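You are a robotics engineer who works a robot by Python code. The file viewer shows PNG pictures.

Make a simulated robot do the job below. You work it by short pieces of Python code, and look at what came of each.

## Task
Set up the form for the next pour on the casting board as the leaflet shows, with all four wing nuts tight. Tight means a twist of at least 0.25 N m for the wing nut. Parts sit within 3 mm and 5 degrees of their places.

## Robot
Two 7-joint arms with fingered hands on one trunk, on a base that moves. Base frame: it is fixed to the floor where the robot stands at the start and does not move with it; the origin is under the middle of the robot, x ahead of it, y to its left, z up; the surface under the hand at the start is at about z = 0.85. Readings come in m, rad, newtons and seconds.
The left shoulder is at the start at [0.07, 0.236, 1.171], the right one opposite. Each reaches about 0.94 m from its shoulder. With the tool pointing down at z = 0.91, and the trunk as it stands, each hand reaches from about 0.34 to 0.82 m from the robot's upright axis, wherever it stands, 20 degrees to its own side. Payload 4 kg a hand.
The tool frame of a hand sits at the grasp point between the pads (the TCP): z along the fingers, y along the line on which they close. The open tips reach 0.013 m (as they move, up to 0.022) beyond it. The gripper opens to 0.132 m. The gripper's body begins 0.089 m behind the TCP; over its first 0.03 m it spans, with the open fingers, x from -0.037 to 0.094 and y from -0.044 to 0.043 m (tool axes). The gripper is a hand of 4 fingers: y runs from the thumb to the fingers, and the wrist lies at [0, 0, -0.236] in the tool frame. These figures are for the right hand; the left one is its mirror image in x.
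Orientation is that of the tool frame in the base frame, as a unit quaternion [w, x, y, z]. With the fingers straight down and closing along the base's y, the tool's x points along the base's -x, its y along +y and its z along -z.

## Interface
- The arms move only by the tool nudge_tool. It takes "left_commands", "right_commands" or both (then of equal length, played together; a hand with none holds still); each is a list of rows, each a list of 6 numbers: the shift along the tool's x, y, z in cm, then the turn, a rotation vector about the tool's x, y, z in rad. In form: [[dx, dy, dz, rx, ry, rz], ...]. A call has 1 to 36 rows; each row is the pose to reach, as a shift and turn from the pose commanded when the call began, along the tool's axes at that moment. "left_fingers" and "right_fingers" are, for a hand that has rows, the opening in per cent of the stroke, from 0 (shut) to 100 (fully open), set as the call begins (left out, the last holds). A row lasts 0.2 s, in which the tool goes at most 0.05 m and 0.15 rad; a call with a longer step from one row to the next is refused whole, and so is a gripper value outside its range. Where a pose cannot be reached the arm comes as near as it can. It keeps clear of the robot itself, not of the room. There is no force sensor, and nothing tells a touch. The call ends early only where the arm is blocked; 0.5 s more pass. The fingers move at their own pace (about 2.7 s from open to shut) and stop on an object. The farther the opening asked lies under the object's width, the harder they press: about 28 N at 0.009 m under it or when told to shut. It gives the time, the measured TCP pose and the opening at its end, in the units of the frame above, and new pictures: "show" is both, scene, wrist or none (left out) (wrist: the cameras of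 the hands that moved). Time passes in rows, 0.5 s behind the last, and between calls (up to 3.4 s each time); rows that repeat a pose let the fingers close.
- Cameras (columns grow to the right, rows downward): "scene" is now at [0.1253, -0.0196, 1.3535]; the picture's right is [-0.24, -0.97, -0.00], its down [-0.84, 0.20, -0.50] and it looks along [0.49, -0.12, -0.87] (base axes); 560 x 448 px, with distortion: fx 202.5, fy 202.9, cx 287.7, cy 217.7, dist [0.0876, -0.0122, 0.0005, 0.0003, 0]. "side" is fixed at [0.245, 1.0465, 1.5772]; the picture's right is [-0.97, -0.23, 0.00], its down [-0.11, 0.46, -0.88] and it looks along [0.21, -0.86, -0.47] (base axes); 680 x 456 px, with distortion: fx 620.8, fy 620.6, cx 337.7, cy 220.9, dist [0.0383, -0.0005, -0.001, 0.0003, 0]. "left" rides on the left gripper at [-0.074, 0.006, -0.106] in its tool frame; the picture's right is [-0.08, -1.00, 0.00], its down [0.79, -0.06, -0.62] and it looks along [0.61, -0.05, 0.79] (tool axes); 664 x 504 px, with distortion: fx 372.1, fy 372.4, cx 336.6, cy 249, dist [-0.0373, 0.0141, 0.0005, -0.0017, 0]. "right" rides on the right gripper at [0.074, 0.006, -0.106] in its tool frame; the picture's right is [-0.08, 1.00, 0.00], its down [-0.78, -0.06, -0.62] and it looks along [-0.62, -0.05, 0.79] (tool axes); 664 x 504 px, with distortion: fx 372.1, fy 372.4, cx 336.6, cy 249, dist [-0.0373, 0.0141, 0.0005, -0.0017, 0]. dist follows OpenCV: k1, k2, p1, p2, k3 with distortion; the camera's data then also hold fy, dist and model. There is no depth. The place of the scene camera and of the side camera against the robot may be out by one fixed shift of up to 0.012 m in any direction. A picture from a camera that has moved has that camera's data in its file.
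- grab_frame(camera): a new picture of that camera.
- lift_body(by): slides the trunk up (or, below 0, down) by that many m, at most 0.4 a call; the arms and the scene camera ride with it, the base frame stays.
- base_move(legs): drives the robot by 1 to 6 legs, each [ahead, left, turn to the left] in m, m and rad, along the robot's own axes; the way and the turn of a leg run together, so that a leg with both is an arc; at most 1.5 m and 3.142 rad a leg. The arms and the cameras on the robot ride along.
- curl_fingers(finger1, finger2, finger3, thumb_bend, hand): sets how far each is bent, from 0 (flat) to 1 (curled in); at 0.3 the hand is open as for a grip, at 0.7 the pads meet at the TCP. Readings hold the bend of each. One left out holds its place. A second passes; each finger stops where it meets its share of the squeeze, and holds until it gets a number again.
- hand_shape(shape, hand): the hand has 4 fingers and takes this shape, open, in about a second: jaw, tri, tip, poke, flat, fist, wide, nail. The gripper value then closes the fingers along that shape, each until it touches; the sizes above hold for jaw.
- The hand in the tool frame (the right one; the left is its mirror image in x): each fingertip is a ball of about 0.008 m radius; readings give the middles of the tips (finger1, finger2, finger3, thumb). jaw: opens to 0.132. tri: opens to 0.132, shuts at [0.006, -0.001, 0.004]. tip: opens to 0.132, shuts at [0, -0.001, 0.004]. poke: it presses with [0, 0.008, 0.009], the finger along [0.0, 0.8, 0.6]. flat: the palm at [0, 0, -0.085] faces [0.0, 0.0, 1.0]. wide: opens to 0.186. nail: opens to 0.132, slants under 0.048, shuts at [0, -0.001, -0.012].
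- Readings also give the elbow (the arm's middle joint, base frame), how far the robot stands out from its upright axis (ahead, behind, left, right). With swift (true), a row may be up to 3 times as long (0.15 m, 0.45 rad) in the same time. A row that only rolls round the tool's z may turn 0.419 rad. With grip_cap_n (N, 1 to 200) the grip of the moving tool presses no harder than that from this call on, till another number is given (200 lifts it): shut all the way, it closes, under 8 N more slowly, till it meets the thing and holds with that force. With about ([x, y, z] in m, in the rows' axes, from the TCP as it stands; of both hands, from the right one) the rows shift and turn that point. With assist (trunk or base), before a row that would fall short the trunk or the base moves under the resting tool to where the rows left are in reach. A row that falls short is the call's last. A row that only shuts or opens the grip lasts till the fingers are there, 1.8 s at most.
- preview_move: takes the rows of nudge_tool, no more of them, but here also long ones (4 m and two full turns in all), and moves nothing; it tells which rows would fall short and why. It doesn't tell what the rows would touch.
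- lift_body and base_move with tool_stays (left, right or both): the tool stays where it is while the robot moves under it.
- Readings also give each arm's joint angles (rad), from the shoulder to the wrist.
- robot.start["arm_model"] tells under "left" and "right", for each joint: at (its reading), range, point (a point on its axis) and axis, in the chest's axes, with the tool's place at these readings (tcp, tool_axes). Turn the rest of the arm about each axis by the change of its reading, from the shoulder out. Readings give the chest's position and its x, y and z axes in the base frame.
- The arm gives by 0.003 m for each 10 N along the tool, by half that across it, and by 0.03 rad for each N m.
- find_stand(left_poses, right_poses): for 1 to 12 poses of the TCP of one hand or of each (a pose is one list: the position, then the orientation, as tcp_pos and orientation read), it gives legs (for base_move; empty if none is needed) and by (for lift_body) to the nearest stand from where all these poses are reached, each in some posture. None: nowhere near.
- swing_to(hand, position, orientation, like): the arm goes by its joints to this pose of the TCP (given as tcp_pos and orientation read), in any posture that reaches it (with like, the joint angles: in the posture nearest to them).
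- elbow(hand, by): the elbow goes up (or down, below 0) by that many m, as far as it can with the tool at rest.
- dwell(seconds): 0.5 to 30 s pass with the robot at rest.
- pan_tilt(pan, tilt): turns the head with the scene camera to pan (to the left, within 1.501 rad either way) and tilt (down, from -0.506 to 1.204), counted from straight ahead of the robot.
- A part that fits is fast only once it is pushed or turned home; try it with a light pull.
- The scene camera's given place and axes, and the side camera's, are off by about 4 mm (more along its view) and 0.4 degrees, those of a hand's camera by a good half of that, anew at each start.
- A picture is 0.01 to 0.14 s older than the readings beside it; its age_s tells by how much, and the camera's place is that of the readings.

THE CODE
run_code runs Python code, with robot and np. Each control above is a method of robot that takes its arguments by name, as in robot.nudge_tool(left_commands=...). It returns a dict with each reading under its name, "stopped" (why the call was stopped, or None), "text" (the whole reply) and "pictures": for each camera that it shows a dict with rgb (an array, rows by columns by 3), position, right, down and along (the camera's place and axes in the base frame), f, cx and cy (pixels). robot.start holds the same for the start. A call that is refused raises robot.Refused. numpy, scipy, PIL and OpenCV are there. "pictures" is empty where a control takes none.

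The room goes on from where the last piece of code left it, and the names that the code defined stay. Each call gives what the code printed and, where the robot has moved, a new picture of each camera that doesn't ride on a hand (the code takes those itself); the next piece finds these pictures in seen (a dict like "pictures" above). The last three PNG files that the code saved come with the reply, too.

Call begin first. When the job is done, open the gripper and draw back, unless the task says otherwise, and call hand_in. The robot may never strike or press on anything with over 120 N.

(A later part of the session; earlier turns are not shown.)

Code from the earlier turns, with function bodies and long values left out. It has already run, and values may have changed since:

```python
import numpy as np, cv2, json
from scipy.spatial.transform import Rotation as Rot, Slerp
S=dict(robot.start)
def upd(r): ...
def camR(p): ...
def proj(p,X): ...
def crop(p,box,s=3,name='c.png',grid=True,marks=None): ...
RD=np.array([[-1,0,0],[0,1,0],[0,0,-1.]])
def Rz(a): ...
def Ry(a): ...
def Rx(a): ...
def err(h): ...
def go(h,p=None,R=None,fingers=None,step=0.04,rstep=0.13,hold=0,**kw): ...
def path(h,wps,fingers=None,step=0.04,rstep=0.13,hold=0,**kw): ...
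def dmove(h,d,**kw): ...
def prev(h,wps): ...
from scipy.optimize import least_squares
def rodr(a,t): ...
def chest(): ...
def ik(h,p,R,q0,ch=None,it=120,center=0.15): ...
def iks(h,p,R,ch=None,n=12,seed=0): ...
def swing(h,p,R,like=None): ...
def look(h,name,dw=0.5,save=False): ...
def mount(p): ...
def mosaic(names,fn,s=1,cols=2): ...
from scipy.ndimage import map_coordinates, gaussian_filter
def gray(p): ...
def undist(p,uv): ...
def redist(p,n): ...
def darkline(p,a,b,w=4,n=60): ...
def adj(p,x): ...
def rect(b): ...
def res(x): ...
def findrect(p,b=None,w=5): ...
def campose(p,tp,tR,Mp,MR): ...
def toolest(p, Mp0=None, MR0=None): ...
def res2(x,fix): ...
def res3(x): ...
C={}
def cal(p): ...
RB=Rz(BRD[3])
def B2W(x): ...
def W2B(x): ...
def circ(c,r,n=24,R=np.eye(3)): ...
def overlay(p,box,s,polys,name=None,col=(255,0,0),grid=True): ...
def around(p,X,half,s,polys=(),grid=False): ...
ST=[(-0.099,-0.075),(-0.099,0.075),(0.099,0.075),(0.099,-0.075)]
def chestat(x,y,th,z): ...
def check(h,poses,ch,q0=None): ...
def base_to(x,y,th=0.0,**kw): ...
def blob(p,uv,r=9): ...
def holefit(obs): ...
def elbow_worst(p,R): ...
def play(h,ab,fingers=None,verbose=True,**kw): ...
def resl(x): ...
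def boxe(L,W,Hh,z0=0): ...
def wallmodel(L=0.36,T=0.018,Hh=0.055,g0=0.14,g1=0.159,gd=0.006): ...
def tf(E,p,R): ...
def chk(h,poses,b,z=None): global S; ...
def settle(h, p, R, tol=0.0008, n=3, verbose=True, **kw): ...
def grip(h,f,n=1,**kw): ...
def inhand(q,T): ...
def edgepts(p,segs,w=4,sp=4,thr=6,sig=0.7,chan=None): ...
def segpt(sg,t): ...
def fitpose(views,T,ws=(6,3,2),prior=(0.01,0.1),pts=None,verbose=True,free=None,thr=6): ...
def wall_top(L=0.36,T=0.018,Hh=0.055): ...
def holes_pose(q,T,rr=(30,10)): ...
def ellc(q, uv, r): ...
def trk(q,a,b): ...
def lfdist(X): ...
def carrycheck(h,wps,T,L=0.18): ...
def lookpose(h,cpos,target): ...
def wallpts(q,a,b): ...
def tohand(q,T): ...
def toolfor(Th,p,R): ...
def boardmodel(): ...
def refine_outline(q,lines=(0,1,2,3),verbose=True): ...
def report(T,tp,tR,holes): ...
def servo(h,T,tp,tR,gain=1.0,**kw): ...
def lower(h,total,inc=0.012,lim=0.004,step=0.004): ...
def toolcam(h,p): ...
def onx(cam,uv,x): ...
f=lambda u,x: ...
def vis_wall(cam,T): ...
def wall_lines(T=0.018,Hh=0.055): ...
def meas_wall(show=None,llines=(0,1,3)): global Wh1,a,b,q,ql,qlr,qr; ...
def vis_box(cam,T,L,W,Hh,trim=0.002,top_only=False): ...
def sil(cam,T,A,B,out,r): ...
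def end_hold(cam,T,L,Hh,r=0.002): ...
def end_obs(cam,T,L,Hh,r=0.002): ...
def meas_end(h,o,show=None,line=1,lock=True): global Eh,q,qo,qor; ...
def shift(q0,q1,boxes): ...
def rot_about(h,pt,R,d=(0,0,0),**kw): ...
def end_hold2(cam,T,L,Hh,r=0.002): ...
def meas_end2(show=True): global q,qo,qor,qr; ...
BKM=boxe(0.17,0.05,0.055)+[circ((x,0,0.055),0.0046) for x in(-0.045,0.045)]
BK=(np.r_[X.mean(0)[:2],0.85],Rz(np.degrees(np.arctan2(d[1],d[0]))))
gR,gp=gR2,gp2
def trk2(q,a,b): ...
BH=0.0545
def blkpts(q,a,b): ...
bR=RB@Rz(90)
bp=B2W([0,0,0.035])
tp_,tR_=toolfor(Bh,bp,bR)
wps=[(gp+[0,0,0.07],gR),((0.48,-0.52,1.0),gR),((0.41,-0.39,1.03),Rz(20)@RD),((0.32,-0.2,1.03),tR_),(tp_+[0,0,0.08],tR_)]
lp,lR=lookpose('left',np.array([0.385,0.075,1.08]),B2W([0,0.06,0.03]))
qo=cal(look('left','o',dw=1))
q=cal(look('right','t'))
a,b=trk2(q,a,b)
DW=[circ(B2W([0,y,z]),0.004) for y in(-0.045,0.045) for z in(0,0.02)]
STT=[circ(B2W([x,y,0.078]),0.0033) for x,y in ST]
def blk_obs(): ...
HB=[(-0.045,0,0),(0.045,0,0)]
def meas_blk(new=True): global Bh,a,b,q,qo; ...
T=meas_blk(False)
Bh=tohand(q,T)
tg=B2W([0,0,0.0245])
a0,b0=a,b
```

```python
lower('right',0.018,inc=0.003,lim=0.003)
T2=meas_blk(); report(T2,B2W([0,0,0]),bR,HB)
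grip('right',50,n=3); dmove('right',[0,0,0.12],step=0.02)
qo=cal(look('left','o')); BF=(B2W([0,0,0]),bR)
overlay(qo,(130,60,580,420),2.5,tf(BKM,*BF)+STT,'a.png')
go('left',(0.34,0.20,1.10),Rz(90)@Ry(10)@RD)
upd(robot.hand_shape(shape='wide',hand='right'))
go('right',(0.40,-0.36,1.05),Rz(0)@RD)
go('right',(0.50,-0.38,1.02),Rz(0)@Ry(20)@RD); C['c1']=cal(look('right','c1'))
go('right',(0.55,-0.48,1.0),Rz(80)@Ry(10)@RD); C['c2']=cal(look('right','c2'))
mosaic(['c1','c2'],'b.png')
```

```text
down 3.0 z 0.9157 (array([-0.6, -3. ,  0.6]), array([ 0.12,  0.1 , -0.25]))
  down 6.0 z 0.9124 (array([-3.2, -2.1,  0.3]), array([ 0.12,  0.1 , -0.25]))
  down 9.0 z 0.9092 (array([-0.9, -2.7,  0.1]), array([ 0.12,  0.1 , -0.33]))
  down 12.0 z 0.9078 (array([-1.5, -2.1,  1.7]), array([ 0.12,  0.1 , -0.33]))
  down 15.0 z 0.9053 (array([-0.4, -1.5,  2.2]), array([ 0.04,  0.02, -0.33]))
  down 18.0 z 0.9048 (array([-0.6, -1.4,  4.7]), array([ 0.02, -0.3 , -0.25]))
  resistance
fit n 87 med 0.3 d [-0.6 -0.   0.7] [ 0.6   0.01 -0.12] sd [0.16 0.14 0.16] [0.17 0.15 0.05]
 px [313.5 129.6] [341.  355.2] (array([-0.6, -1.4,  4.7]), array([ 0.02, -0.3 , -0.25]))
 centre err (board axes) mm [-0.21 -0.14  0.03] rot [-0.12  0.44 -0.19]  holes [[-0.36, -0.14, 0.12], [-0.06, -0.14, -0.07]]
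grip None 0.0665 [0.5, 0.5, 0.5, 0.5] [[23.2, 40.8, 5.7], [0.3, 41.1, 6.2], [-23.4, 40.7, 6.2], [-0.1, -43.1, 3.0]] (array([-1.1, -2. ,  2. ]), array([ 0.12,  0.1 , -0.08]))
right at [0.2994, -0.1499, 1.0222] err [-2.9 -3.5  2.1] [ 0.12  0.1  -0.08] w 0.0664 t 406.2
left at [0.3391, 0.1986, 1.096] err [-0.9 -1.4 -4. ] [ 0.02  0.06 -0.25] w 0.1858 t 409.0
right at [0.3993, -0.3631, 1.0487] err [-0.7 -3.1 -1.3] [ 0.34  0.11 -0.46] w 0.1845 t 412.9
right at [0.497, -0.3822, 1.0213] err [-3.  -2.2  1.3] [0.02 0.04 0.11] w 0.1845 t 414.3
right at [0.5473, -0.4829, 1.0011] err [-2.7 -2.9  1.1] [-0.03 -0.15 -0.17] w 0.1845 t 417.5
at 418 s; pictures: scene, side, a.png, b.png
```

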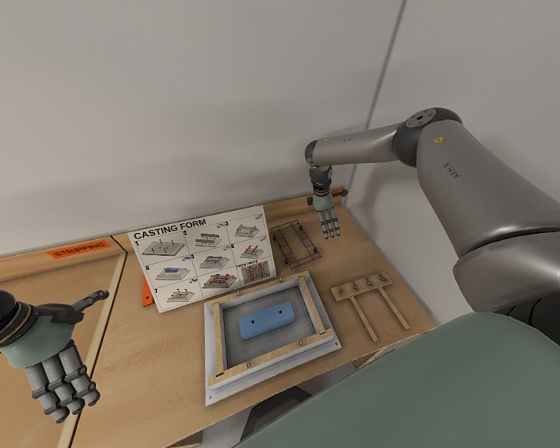

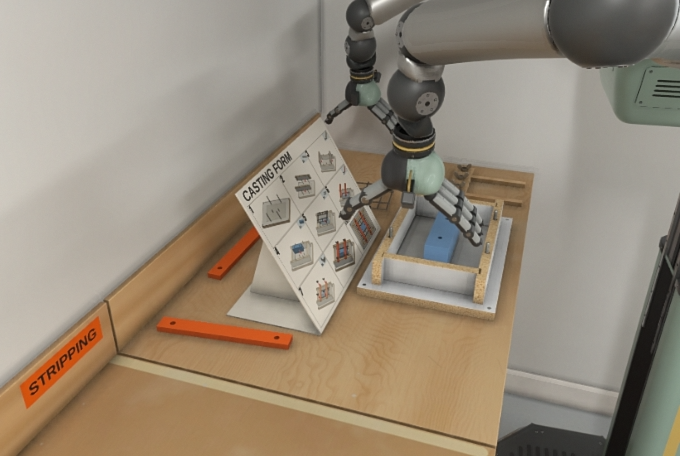

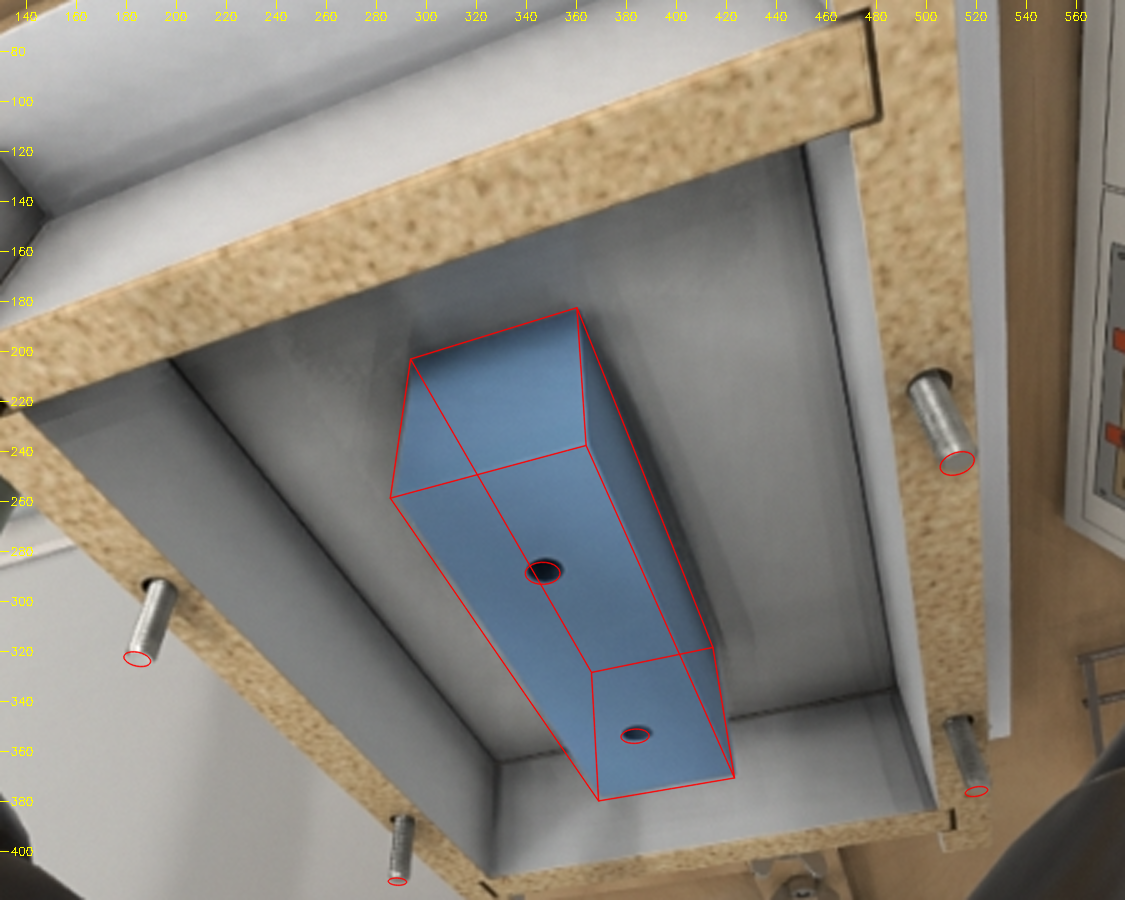

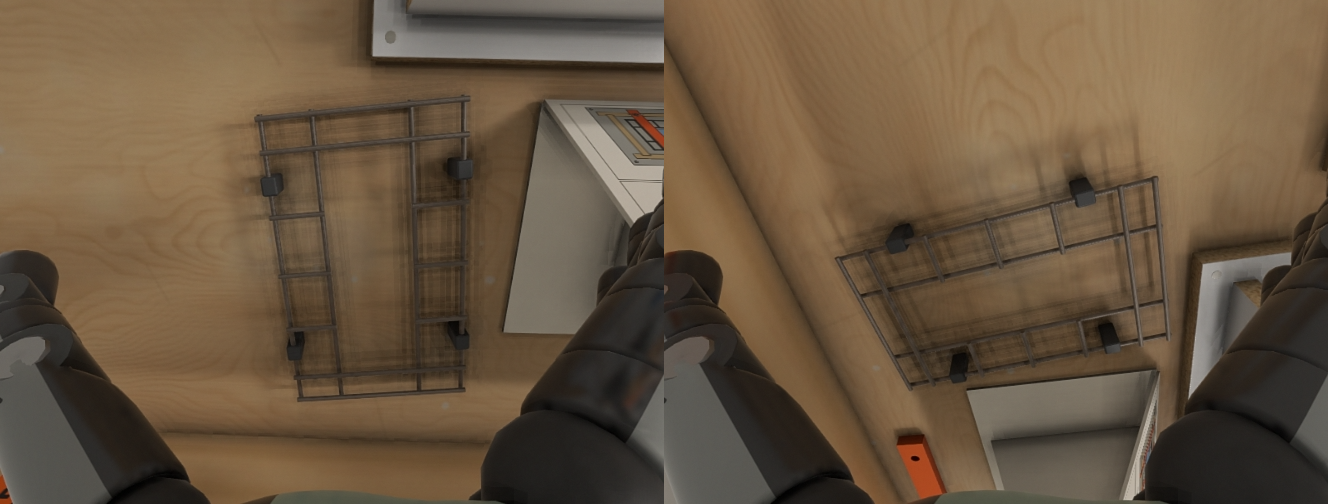

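```python
def cagemodel(g):
    y1,y2,x1,x2,x3,zr,zc=g; E=[]
    for y in(-y2,-y1,y1,y2): E.append([[-x2,y,zr],[x2,y,zr]])
    for x in(-x2,-x1,x1,x2): E.append([[x,-y2,zc],[x,y2,zc]])
    for x in(-x3,0,x3):
        for s in(-1,1): E.append([[x,s*(y1+.004),zc],[x,s*(y2-.004),zc]])
    return [np.array(e,float) for e in E]
def ridgepts(p,segs,w=5,mode='sat',sp=5):
    im=p['rgb'].astype(np.float32)
    g=(im[:,:,0]-im[:,:,2])+0.15*im.mean(2) if mode=='sat' else im.mean(2)
    g=cv2.GaussianBlur(g,(0,0),0.8); out=[]
    for k,sg in enumerate(segs):
        e=proj(p,sg); n=max(2,int(np.linalg.norm(e[1]-e[0])/sp)); n=min(n,150)
        for t in (np.arange(n)+.5)/n:
            X=sg[0]+(sg[1]-sg[0])*t; Z=camR(p)@(X-p['position'])
            if Z[2]<0.03 or abs(Z[0]/Z[2])>0.95 or abs(Z[1]/Z[2])>0.72: continue
            x,x2=proj(p,[X,X+(sg[1]-sg[0])*0.01]); d=(x2-x)/np.linalg.norm(x2-x); nn=np.array([-d[1],d[0]])
            rp=0.002*372/Z[2]; m=w+2*rp+2
            if not(m<x[0]<663-m and m<x[1]<503-m): continue
            ss=np.arange(-w,w+.01,0.25); f=lambda o:np.mean([map_coordinates(g,((x+kk*d+(ss[:,None]+o)*nn)[:,::-1]).T,order=1) for kk in(-1.5,0,1.5)],0)
            c=(f(-rp*.6)+f(0)+f(rp*.6))/3; l=f(-rp-1.5); r=f(rp+1.5); sc_=(l+r)/2-c
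            j=np.argmax(sc_)
            if sc_[j]<8 or min(l[j],r[j])-c[j]<4 or j in(0,len(ss)-1): continue
            out.append((k,t,x+nn*ss[j],nn))
    return out
CG=np.array([0.035,0.070,0.095,0.118,0.047,0.022,0.026]); x=np.r_[0.571,-0.3635,1.2,CG]
def cg(x): return tf(cagemodel(x[3:]),np.array([x[0],x[1],0.85]),Rz(x[2]))
for w in (6,3,2):
    D=[(C[n],ridgepts(C[n],cg(x),w)) for n in('c1','c2','w1')]
    def f(x):
        E=cg(x); return np.concatenate([((proj(c,np.array([E[k][0]+(E[k][1]-E[k][0])*t for k,t,_,_ in d]))-np.array([e[2] for e in d]))*np.array([e[3] for e in d])).sum(1) for c,d in D])
    s=least_squares(f,x,loss='soft_l1',f_scale=0.5,x_scale=[1e-3,1e-3,0.3]+[1e-3]*7); x=s.x; print(x,len(s.fun),np.median(np.abs(s.fun)))
CG=x[3:].copy(); CP=(np.array([x[0],x[1],0.85]),Rz(x[2]))
overlay(C['c1'],(240,80,490,420),3,cg(x),'a.png'); crop(C['c2'],(160,160,520,400),3.5,'b.png')
```

```text
[ 0.5703 -0.3639  1.2608  0.0341  0.0701  0.0937  0.1167  0.0469  0.0227  0.0265] 849 0.15292226673165488
[ 0.5703 -0.364   1.2624  0.0341  0.0701  0.0937  0.1167  0.0469  0.0227  0.0265] 851 0.24054249879483716
[ 0.5703 -0.364   1.2643  0.0341  0.0701  0.0937  0.1167  0.0469  0.0227  0.0266] 850 0.24263165756558946
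at 418 s; pictures: a.png, b.png
```

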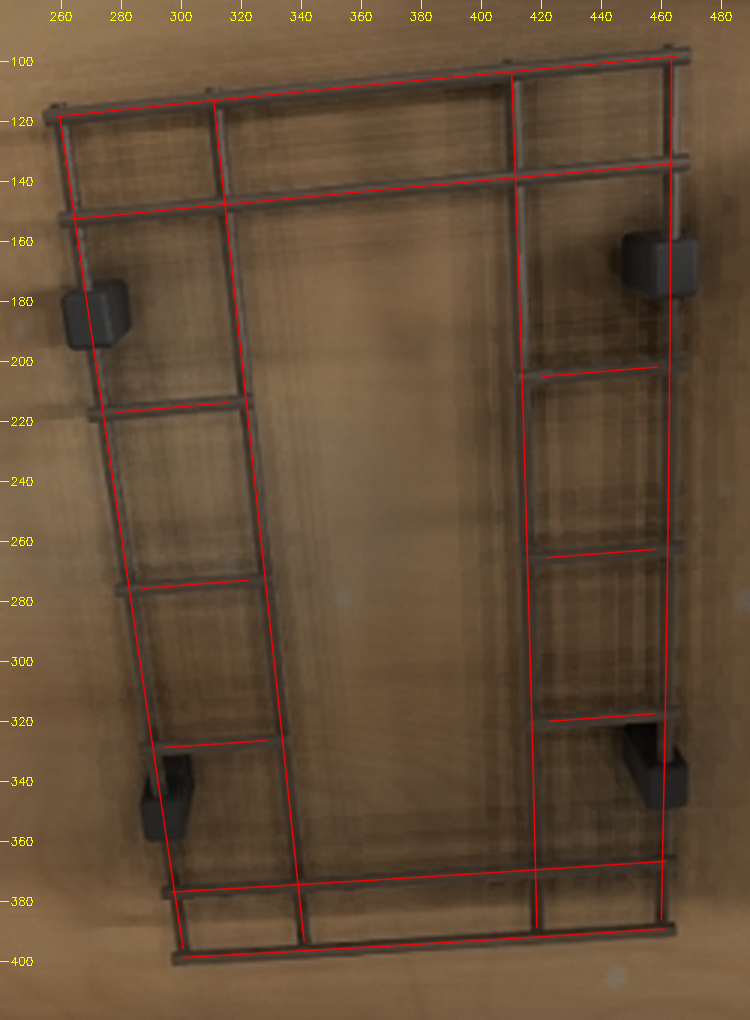

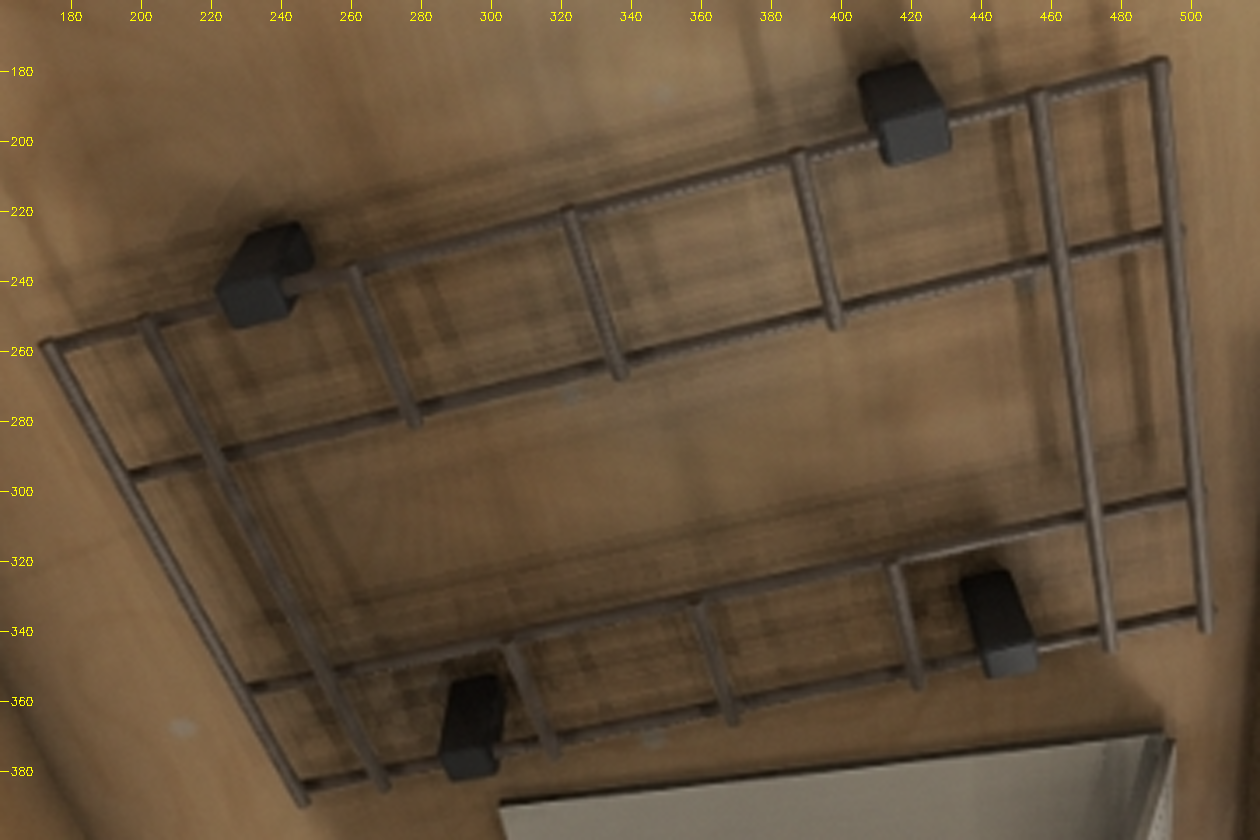

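```python
upd(robot.hand_shape(shape='jaw',hand='right'))
gR=CP[1]@Rx(1.0)@RD; gp=CP[0]+CP[1]@[-0.012,0.001,0.0255]
prev('right',[(gp+[0,0,0.08],gR),(gp,gR)])
path('right',[((0.55,-0.44,1.0),Rz(20)@RD),(gp+[0,0,0.08],gR),(gp+[0,0,0.025],gR)],fingers=63)
q=settle('right',gp+[0,0,0.025],gR,tol=0.0009,n=3); C['c3']=q
print(S['right_gripper_width'],[(CP[1].T@(q['tp']+q['tR']@t-CP[0])*1000).round(1).tolist() for t in np.array(S['right_fingertips'])])
overlay(q,(0,0,664,504),2,tf(cagemodel(CG),*CP),'a.png')
```

```text
every row is in reach
right fingertips at the last pose, as now bent (base frame): [[0.532, -0.291, 0.872], [0.555, -0.29, 0.872], [0.578, -0.29, 0.872], [0.559, -0.443, 0.873]]
right at [0.5589, -0.363, 0.8984] err [ 0.7  0.2 -2.1] [-0.2   0.1  -0.12] w 0.0826 t 422.2
 settle [-0.9  0.2  1.6] [ 0.11 -0.18  0.2 ]
 settle [-0.3  1.5 -1.5] [-0.37 -0.03  0.1 ]
 settle [0.2 0.4 0. ] [ 0.14  0.09 -0.29]
 settle [ 0.2  0.4 -0.1] [ 0.14  0.09 -0.3 ]
0.0826 [[-35.4, 48.6, 46.3], [-12.5, 49.5, 47.2], [10.3, 50.8, 46.4], [-11.9, -50.8, 45.7]]
at 426 s; pictures: scene, side, a.png
```

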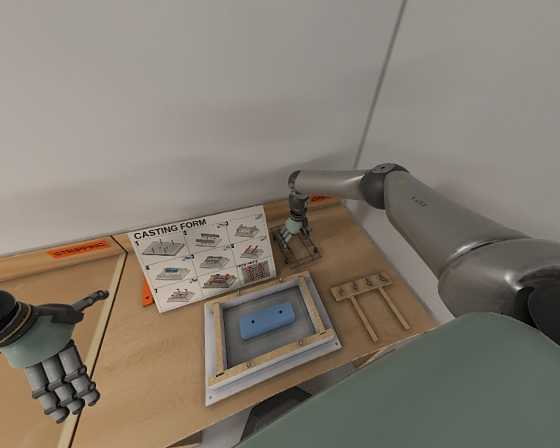

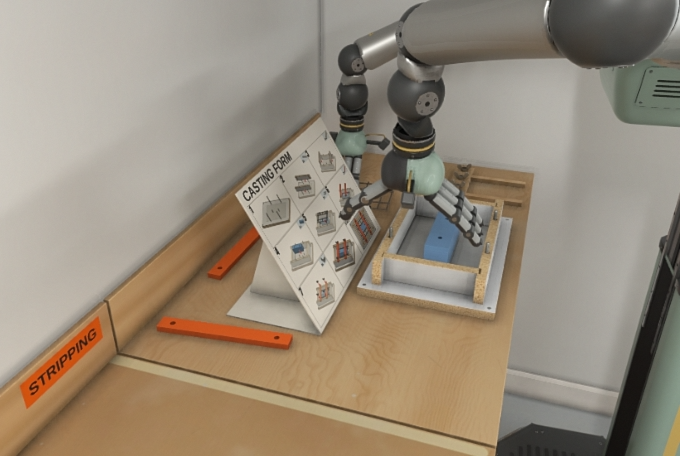

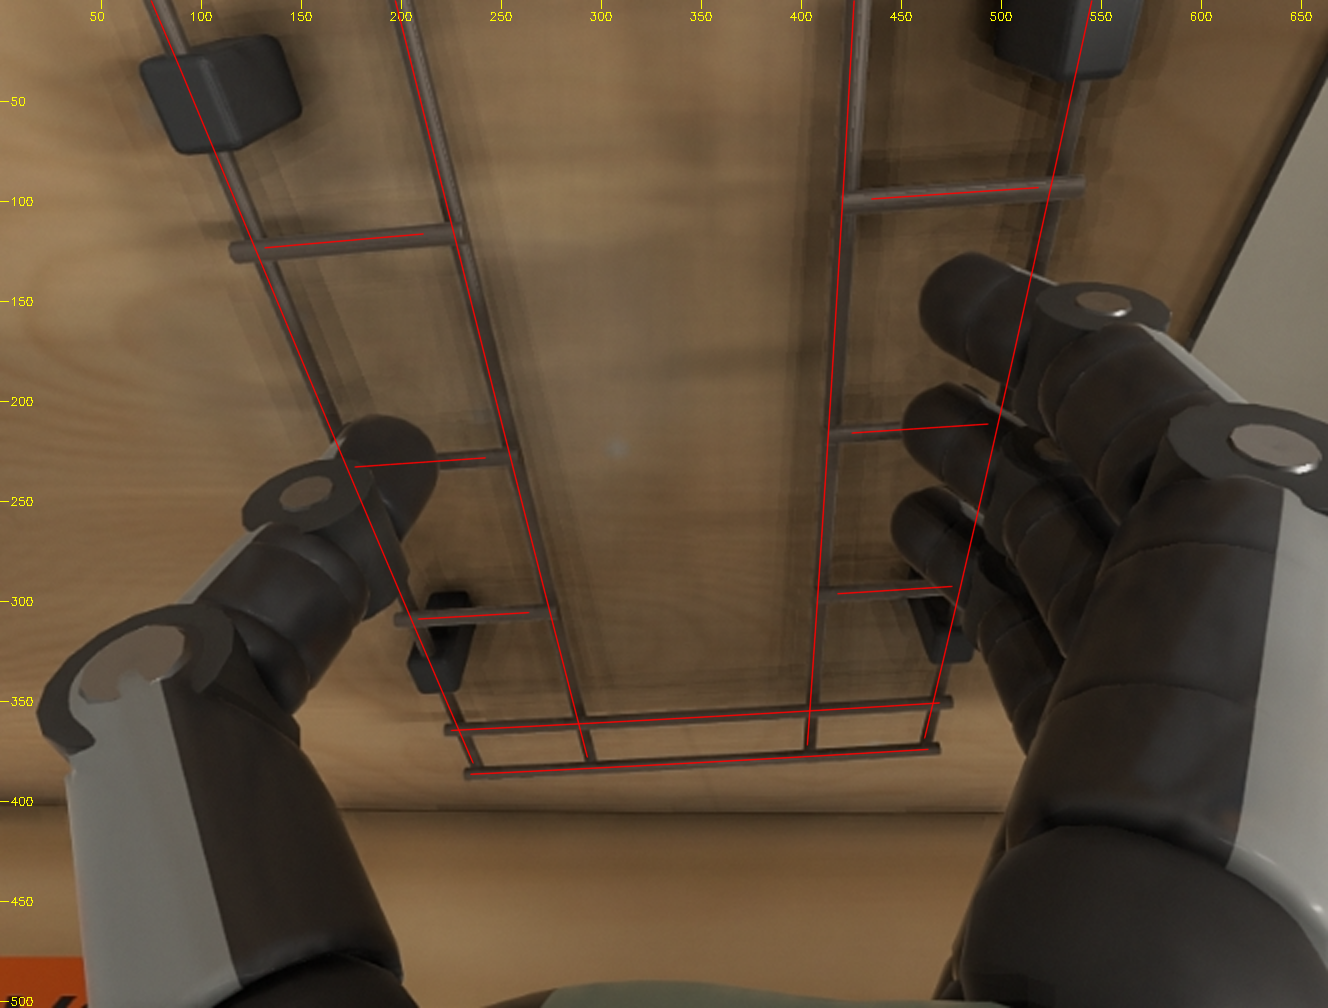

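```python
dmove('right',[0.0004,0.001,-0.012],step=0.006); dmove('right',[0,0,-0.013],step=0.004)
q=C['c4']=cal(look('right','c4'))
tips=lambda h,q,T:[(T[1].T@(q['tp']+q['tR']@t-T[0])*1000).round(1).tolist() for t in np.array(S[h+'_fingertips'])]
print(tips('right',q,CP))
grip('right',0,n=3,grip_cap_n=15); q=C['c5']=cal(look('right','c5')); print(tips('right',q,CP))
mosaic([overlay(C[n],(60,60,600,440),1.3,tf(cagemodel(CG),*CP)) for n in('c4','c5')],'a.png')
```

```text
right at [0.557, -0.3624, 0.8898] err [-0.8 -1.8  1.2] [-0.1   0.09  0.22] w 0.0826 t 426.7
right at [0.5558, -0.3632, 0.8754] err [-2.  -2.6 -0.2] [-0.1  -0.03  0.22] w 0.0827 t 428.0
[[-36.6, 49.8, 21.5], [-13.7, 50.7, 22.3], [9.1, 51.9, 21.6], [-13.2, -49.6, 20.9]]
grip None 0.0542 [0.54, 0.54, 0.54, 0.53] [[23.4, 33.9, 5.4], [-0.1, 34.9, 4.6], [-23.7, 34.0, 4.5], [0.1, -37.1, 3.0]] (array([-1.8, -2.8, -0.6]), array([-0.1 , -0.03,  0.22]))
[[-36.6, 32.1, 22.3], [-12.9, 32.5, 21.6], [9.9, 32.7, 21.6], [-13.4, -35.0, 22.2]]
at 431 s; pictures: scene, side, a.png
```

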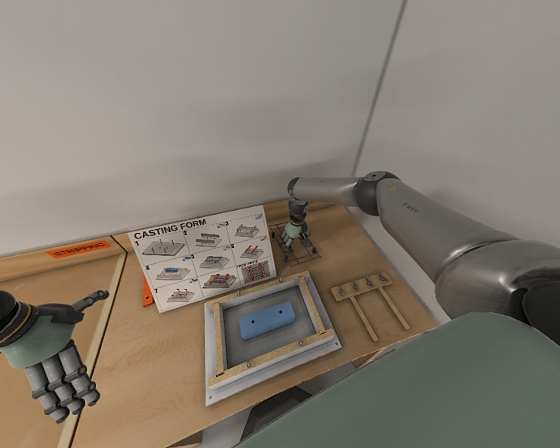

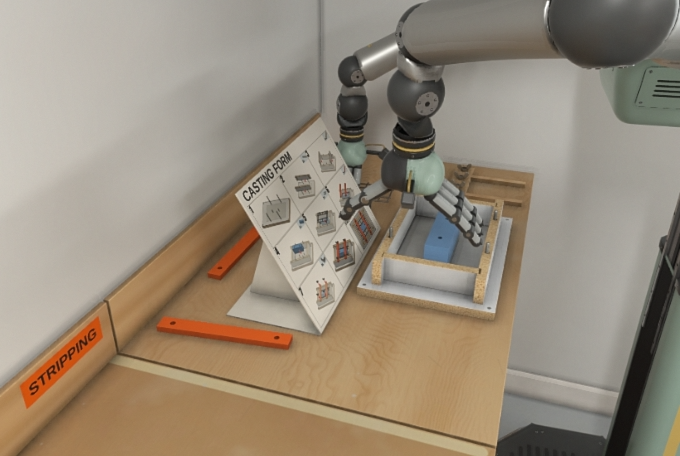

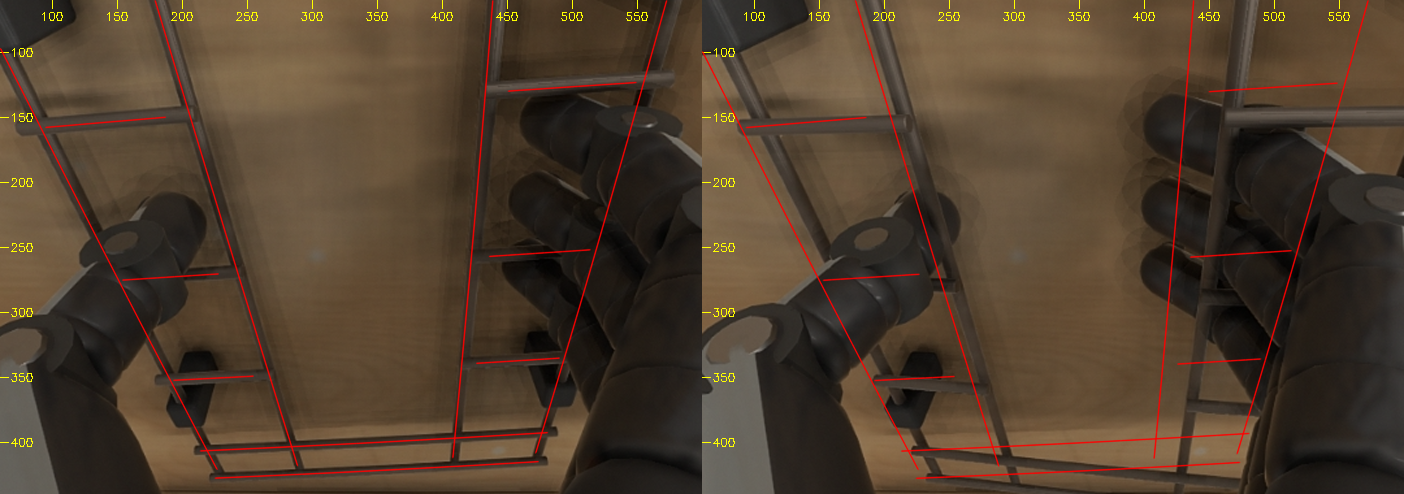

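```python
q=C['c5']; crop(q,(0,0,664,504),2,'a.png')
def fitcage(q,T,ws=(5,3,2),mode='sat',segs=None,prior=(0.01,0.1),verbose=True):
    E0=segs or cagemodel(CG); x=np.zeros(6); get=lambda x:(T[0]+T[1]@x[:3],T[1]@Rot.from_rotvec(x[3:]).as_matrix())
    qs=q if isinstance(q,list) else [q]; pri=np.r_[[prior[0]]*3,[prior[1]]*3] if len(prior)==2 else np.array(prior)
    for w in ws:
        D=[]
        for c in qs:
            d=ridgepts(c,tf(E0,*get(x)),w,mode)
            if d: D.append((c,np.array([E0[k][0]+(E0[k][1]-E0[k][0])*t for k,t,_,_ in d]),np.array([e[2] for e in d]),np.array([e[3] for e in d])))
        def f(x):
            p,R=get(x); return np.concatenate([((proj(c,X@R.T+p)-uv)*nn).sum(1) for c,X,uv,nn in D]+[0.5*x/pri])
        s=least_squares(f,x,loss='soft_l1',f_scale=0.5,x_scale=[1e-3]*3+[1e-2]*3); x=s.x
    if verbose: print('cage fit',len(s.fun),np.median(np.abs(s.fun)).round(2),(x[:3]*1000).round(1),np.degrees(x[3:]).round(1))
    return get(x)
y1,y2,x1,x2,x3,zr,zc=CG
pts=[(q,(-x3,-y1,zc),(212,154)),(q,(-x3,y1,zc),(470,150)),(q,(x3,-y1,zc),(274,357)),(q,(x3,y1,zc),(438,372)),(q,(x1,-y1,zc),(296,415)),(q,(x1,y1,zc),(429,430)),(q,(-x3,-y2,zc),(96,155))]
T=fitpose([],CP,ws=(1,),pts=pts,prior=(0.03,0.3)); T=fitcage(q,T)
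print((CP[1].T@(T[0]-CP[0])*1000).round(1),Rot.from_matrix(CP[1].T@T[1]).as_euler('xyz',degrees=True)); print(tips('right',q,T))
overlay(q,(0,0,664,504),2,tf(cagemodel(CG),*T),'a.png')
T4=fitcage(C['c4'],CP); print(tips('right',C['c4'],T4))
```

```text
fit n 14 med 1.06 d [-1.2  9.7 12.6] [ 9.46 -0.17  0.59] sd [0.3  0.15 0.39] [0.28 0.19 0.07]
cage fit 361 0.24 [-0.  -0.2 -0.3] [-0.4  0.4 -0. ]
[-1.3  9.6 12.3] [9.0965 0.1681 0.6168]
[[-35.1, 24.2, 6.2], [-11.4, 24.2, 5.5], [11.4, 24.2, 5.6], [-12.6, -42.3, 16.7]]
cage fit 408 0.24 [-0.7  0.8  0.4] [-0.   0.2 -0. ]
[[-36.0, 31.0, 22.1], [-12.3, 31.4, 21.5], [10.5, 31.6, 21.6], [-12.8, -36.1, 21.9]]
at 431 s; pictures: a.png
```

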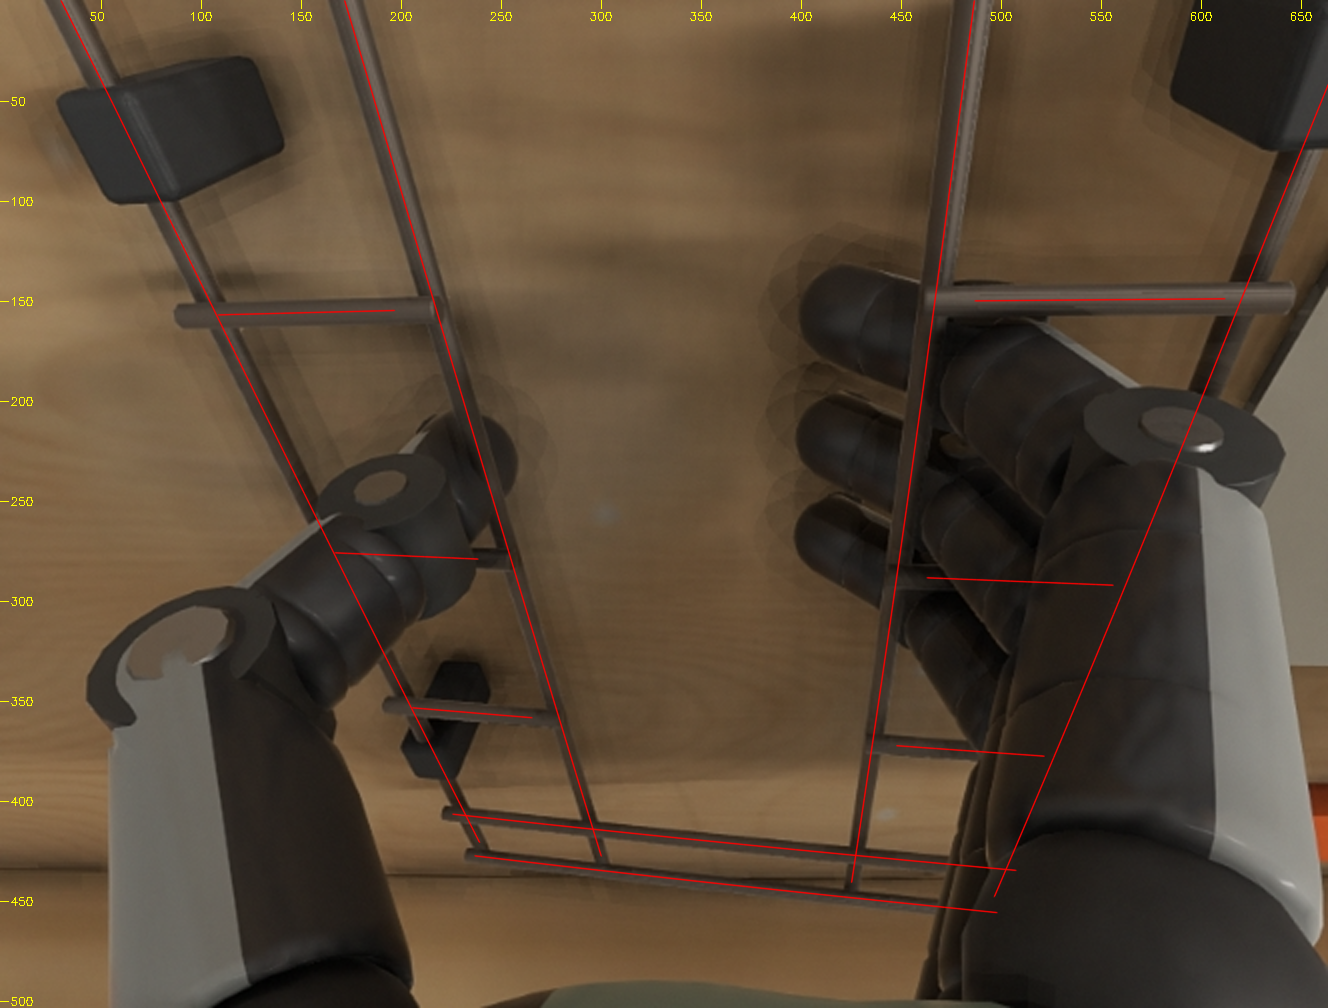

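```python
for f_ in (45,49,53,57,61,66):
    grip('right',f_,n=1)
q=C['c6']=cal(look('right','c6'))
T=fitcage(q,(CP[0]+[-0.001,0.004,0],CP[1]),ws=(14,8,4,2)); print((CP[1].T@(T[0]-CP[0])*1000).round(1),Rot.from_matrix(CP[1].T@T[1]).as_euler('xyz',degrees=True)); print(tips('right',q,T))
overlay(q,(0,0,664,504),2,tf(cagemodel(CG),*T),'a.png')
```

```text
grip None 0.06 [0.54, 0.53, 0.53, 0.5] [[22.5, 35.5, 5.1], [-0.3, 34.9, 4.8], [-22.9, 36.1, 4.9], [0.4, -41.9, 3.3]] (array([-1.6, -2.1, -1. ]), array([-0.1 , -0.03,  0.22]))
grip None 0.0675 [0.5, 0.5, 0.49, 0.5] [[22.9, 40.8, 5.5], [0.3, 42.7, 5.3], [-23.7, 41.9, 4.8], [0.3, -44.2, 3.1]] (array([-1.6, -2.1, -0.6]), array([-0.1 , -0.03,  0.22]))
grip None 0.0697 [0.49, 0.49, 0.49, 0.49] [[23.4, 41.7, 4.4], [0.3, 42.9, 4.7], [-24.0, 42.9, 4.9], [0.0, -45.3, 3.1]] (array([-1.6, -2. , -0.9]), array([-0.1 , -0.03,  0.22]))
grip None 0.0744 [0.48, 0.48, 0.47, 0.48] [[23.3, 45.0, 5.5], [-0.6, 44.9, 5.0], [-22.8, 44.6, 4.7], [0.0, -47.8, 3.2]] (array([-2.6, -2.2,  1.5]), array([-0.1 , -0.03,  0.22]))
grip None 0.0782 [0.46, 0.46, 0.46, 0.47] [[23.4, 47.7, 5.0], [-0.4, 48.4, 5.4], [-23.0, 47.7, 5.0], [0.3, -48.8, 2.7]] (array([-2.6, -2.3,  1.4]), array([-0.1 , -0.03,  0.22]))
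grip None 0.0839 [0.44, 0.44, 0.44, 0.45] [[23.0, 52.0, 4.7], [-0.1, 50.4, 4.6], [-23.2, 51.2, 4.6], [0.2, -53.3, 2.9]] (array([-2.6, -2.3,  1.3]), array([-0.1 , -0.03,  0.22]))
cage fit 422 0.25 [-1.1 -1.9  1.2] [0.  0.2 1.2]
[-2.   2.1  1.2] [0.0215 0.1706 1.1936]
[[-34.1, 52.4, 21.3], [-11.1, 50.4, 21.5], [12.1, 50.9, 21.6], [-13.1, -53.3, 21.7]]
at 436 s; pictures: scene, side, a.png
```

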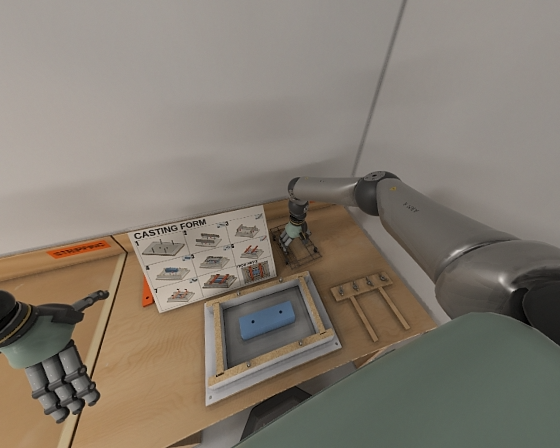

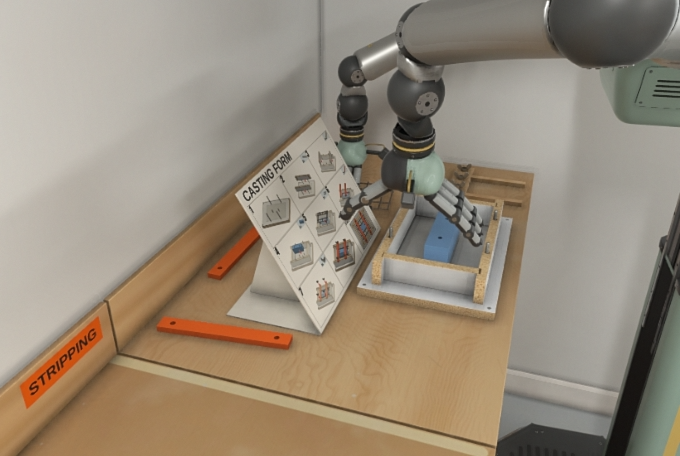

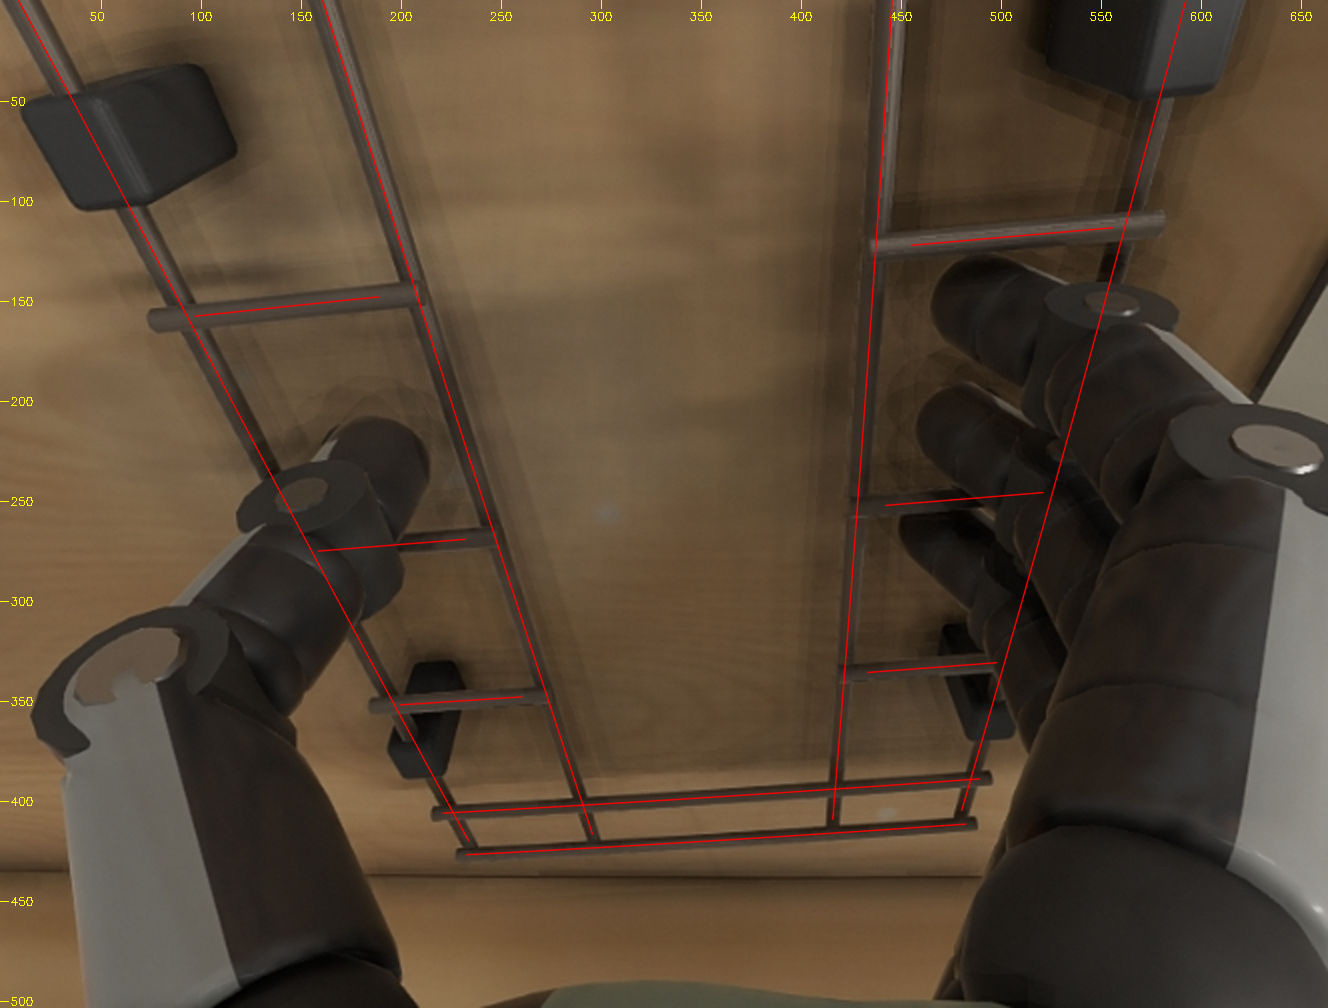

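```python
CP2=T
rot_about('right',q['tp'],Rz(1.0),[0,0.001,0.003]); 
q=cal(look('right','t')); T=fitcage(q,CP2,ws=(4,2)); print(tips('right',q,T))
grip('right',57.5,n=1,grip_cap_n=6)
grip('right',51,n=1,grip_cap_n=6)
q=C['c7']=cal(look('right','c7',dw=1)); T=fitcage(q,T,ws=(8,4,2)); print(tips('right',q,T),S['right_gripper_width'])
print((CP2[1].T@(T[0]-CP2[0])*1000).round(1),Rot.from_matrix(CP2[1].T@T[1]).as_euler('xyz',degrees=True))
overlay(q,(60,60,600,440),2.2,tf(cagemodel(CG),*T),'a.png')
```

```text
cage fit 416 0.21 [ 0.7  0.5 -1. ] [-0.   0.  -0.1]
[[-34.4, 53.8, 24.2], [-11.4, 52.1, 24.4], [11.8, 52.7, 24.4], [-12.5, -51.6, 24.6]]
grip None 0.0764 [0.47, 0.47, 0.47, 0.47] [[22.9, 46.0, 6.1], [0.3, 45.5, 5.1], [-22.9, 45.2, 4.8], [-0.2, -48.4, 3.1]] (array([-0.8, -0.9,  0.1]), array([-0.1 ,  0.08, -0.33]))
grip None 0.0685 [0.49, 0.49, 0.49, 0.49] [[22.8, 41.8, 5.0], [0.3, 42.1, 5.4], [-22.8, 41.4, 4.5], [-0.1, -44.1, 3.8]] (array([-0.9, -1.1,  0.1]), array([-0.1 ,  0.08, -0.33]))
cage fit 379 0.23 [0.  1.6 0. ] [ 0.   0.  -0.2]
[[-34.9, 42.0, 23.1], [-12.1, 42.2, 23.4], [11.0, 41.5, 24.4], [-12.0, -44.0, 23.9]] 0.0686
[ 0.7  2.1 -1. ] [ 0.0081  0.0497 -0.2953]
at 441 s; pictures: scene, side, a.png
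```

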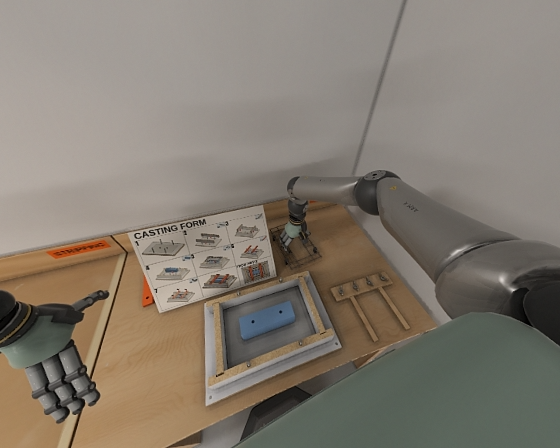

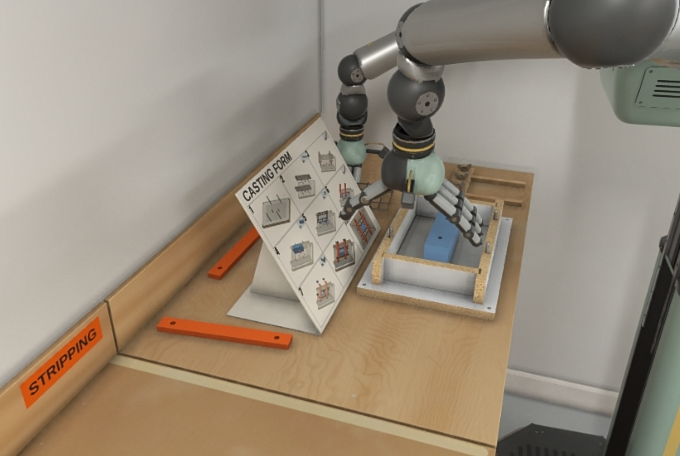

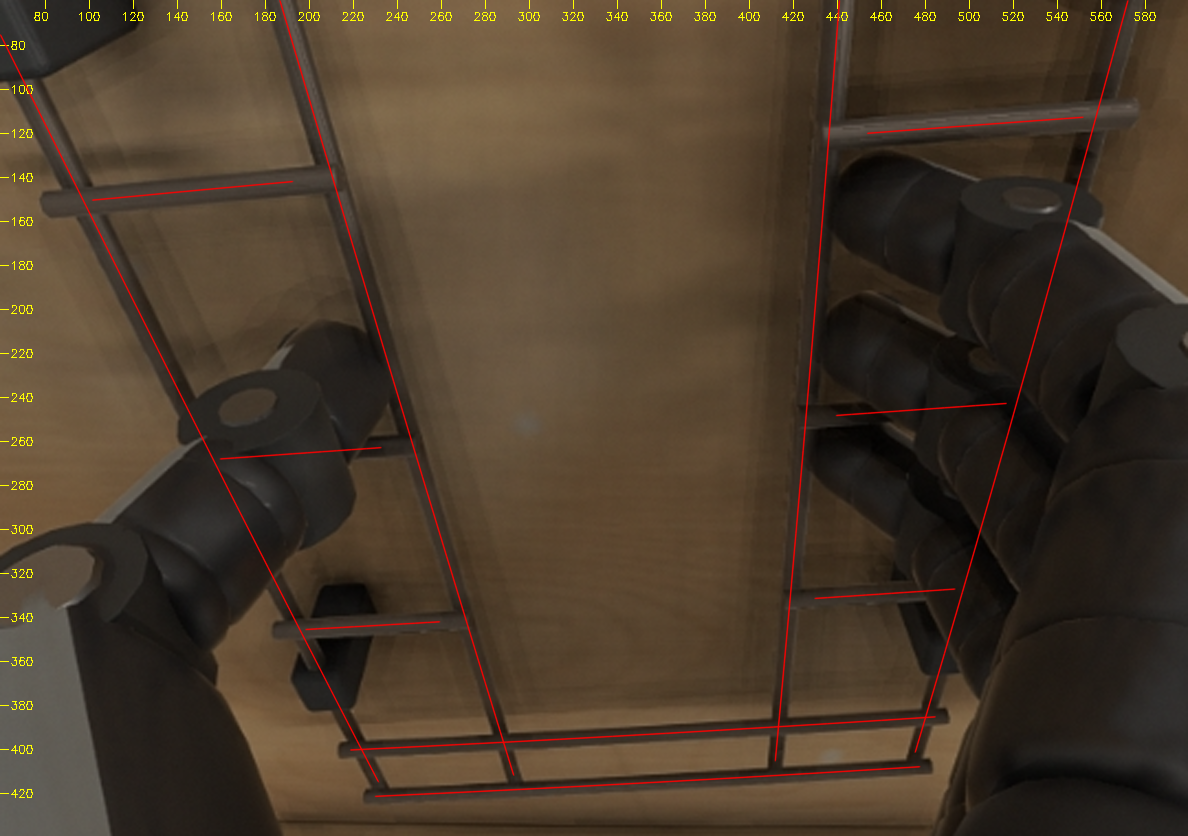

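```python
def cstate(name='t',dw=0.5):
    global q,T,Ch
    q=cal(look('right',name,dw=dw)); T=fitcage(q,inhand(q,Ch),ws=(8,4,2),verbose=False); Ch=tohand(q,T)
    print('cage',(T[0]*1000).round(1),Rot.from_matrix(T[1]).as_euler('xyz',degrees=True).round(1),tips('right',q,T),S['right_gripper_width'])
Ch=tohand(q,T)
grip('right',47.5,n=1,grip_cap_n=7); cstate()
for i in range(3):
    dmove('right',[0,0,0.003],verbose=False); cstate()
overlay(q,(60,60,600,440),2.2,tf(cagemodel(CG),*T),'a.png')
```

```text
grip None 0.068 [0.49, 0.5, 0.49, 0.49] [[23.1, 41.8, 5.6], [0.3, 42.1, 5.4], [-22.8, 41.4, 4.5], [-0.1, -44.1, 3.8]] (array([-0.8, -0.9,  0.1]), array([-0.1 ,  0.08, -0.33]))
cage [ 568.8 -359.8  850.2] [0.  0.2 2.2] [[-34.9, 41.8, 23.1], [-12.1, 42.1, 23.4], [11.0, 41.3, 24.3], [-12.0, -44.2, 23.7]] 0.068
cage [ 567.7 -361.5  852.5] [0.  1.9 2.1] [[-35.0, 41.7, 23.0], [-12.2, 42.0, 24.0], [10.9, 41.2, 25.6], [-11.9, -44.2, 24.3]] 0.068
cage [ 568.  -362.4  855.7] [-0.4  3.8  2.1] [[-34.9, 41.7, 22.9], [-12.2, 41.9, 24.6], [10.8, 41.2, 27.0], [-12.0, -44.3, 24.3]] 0.068
cage [ 567.2 -361.1  857.1] [-1.   4.7  2. ] [[-34.9, 41.6, 23.4], [-12.2, 41.9, 25.4], [10.7, 41.1, 28.2], [-12.3, -44.6, 24.8]] 0.0679
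at 445 s; pictures: scene, side, a.png
```

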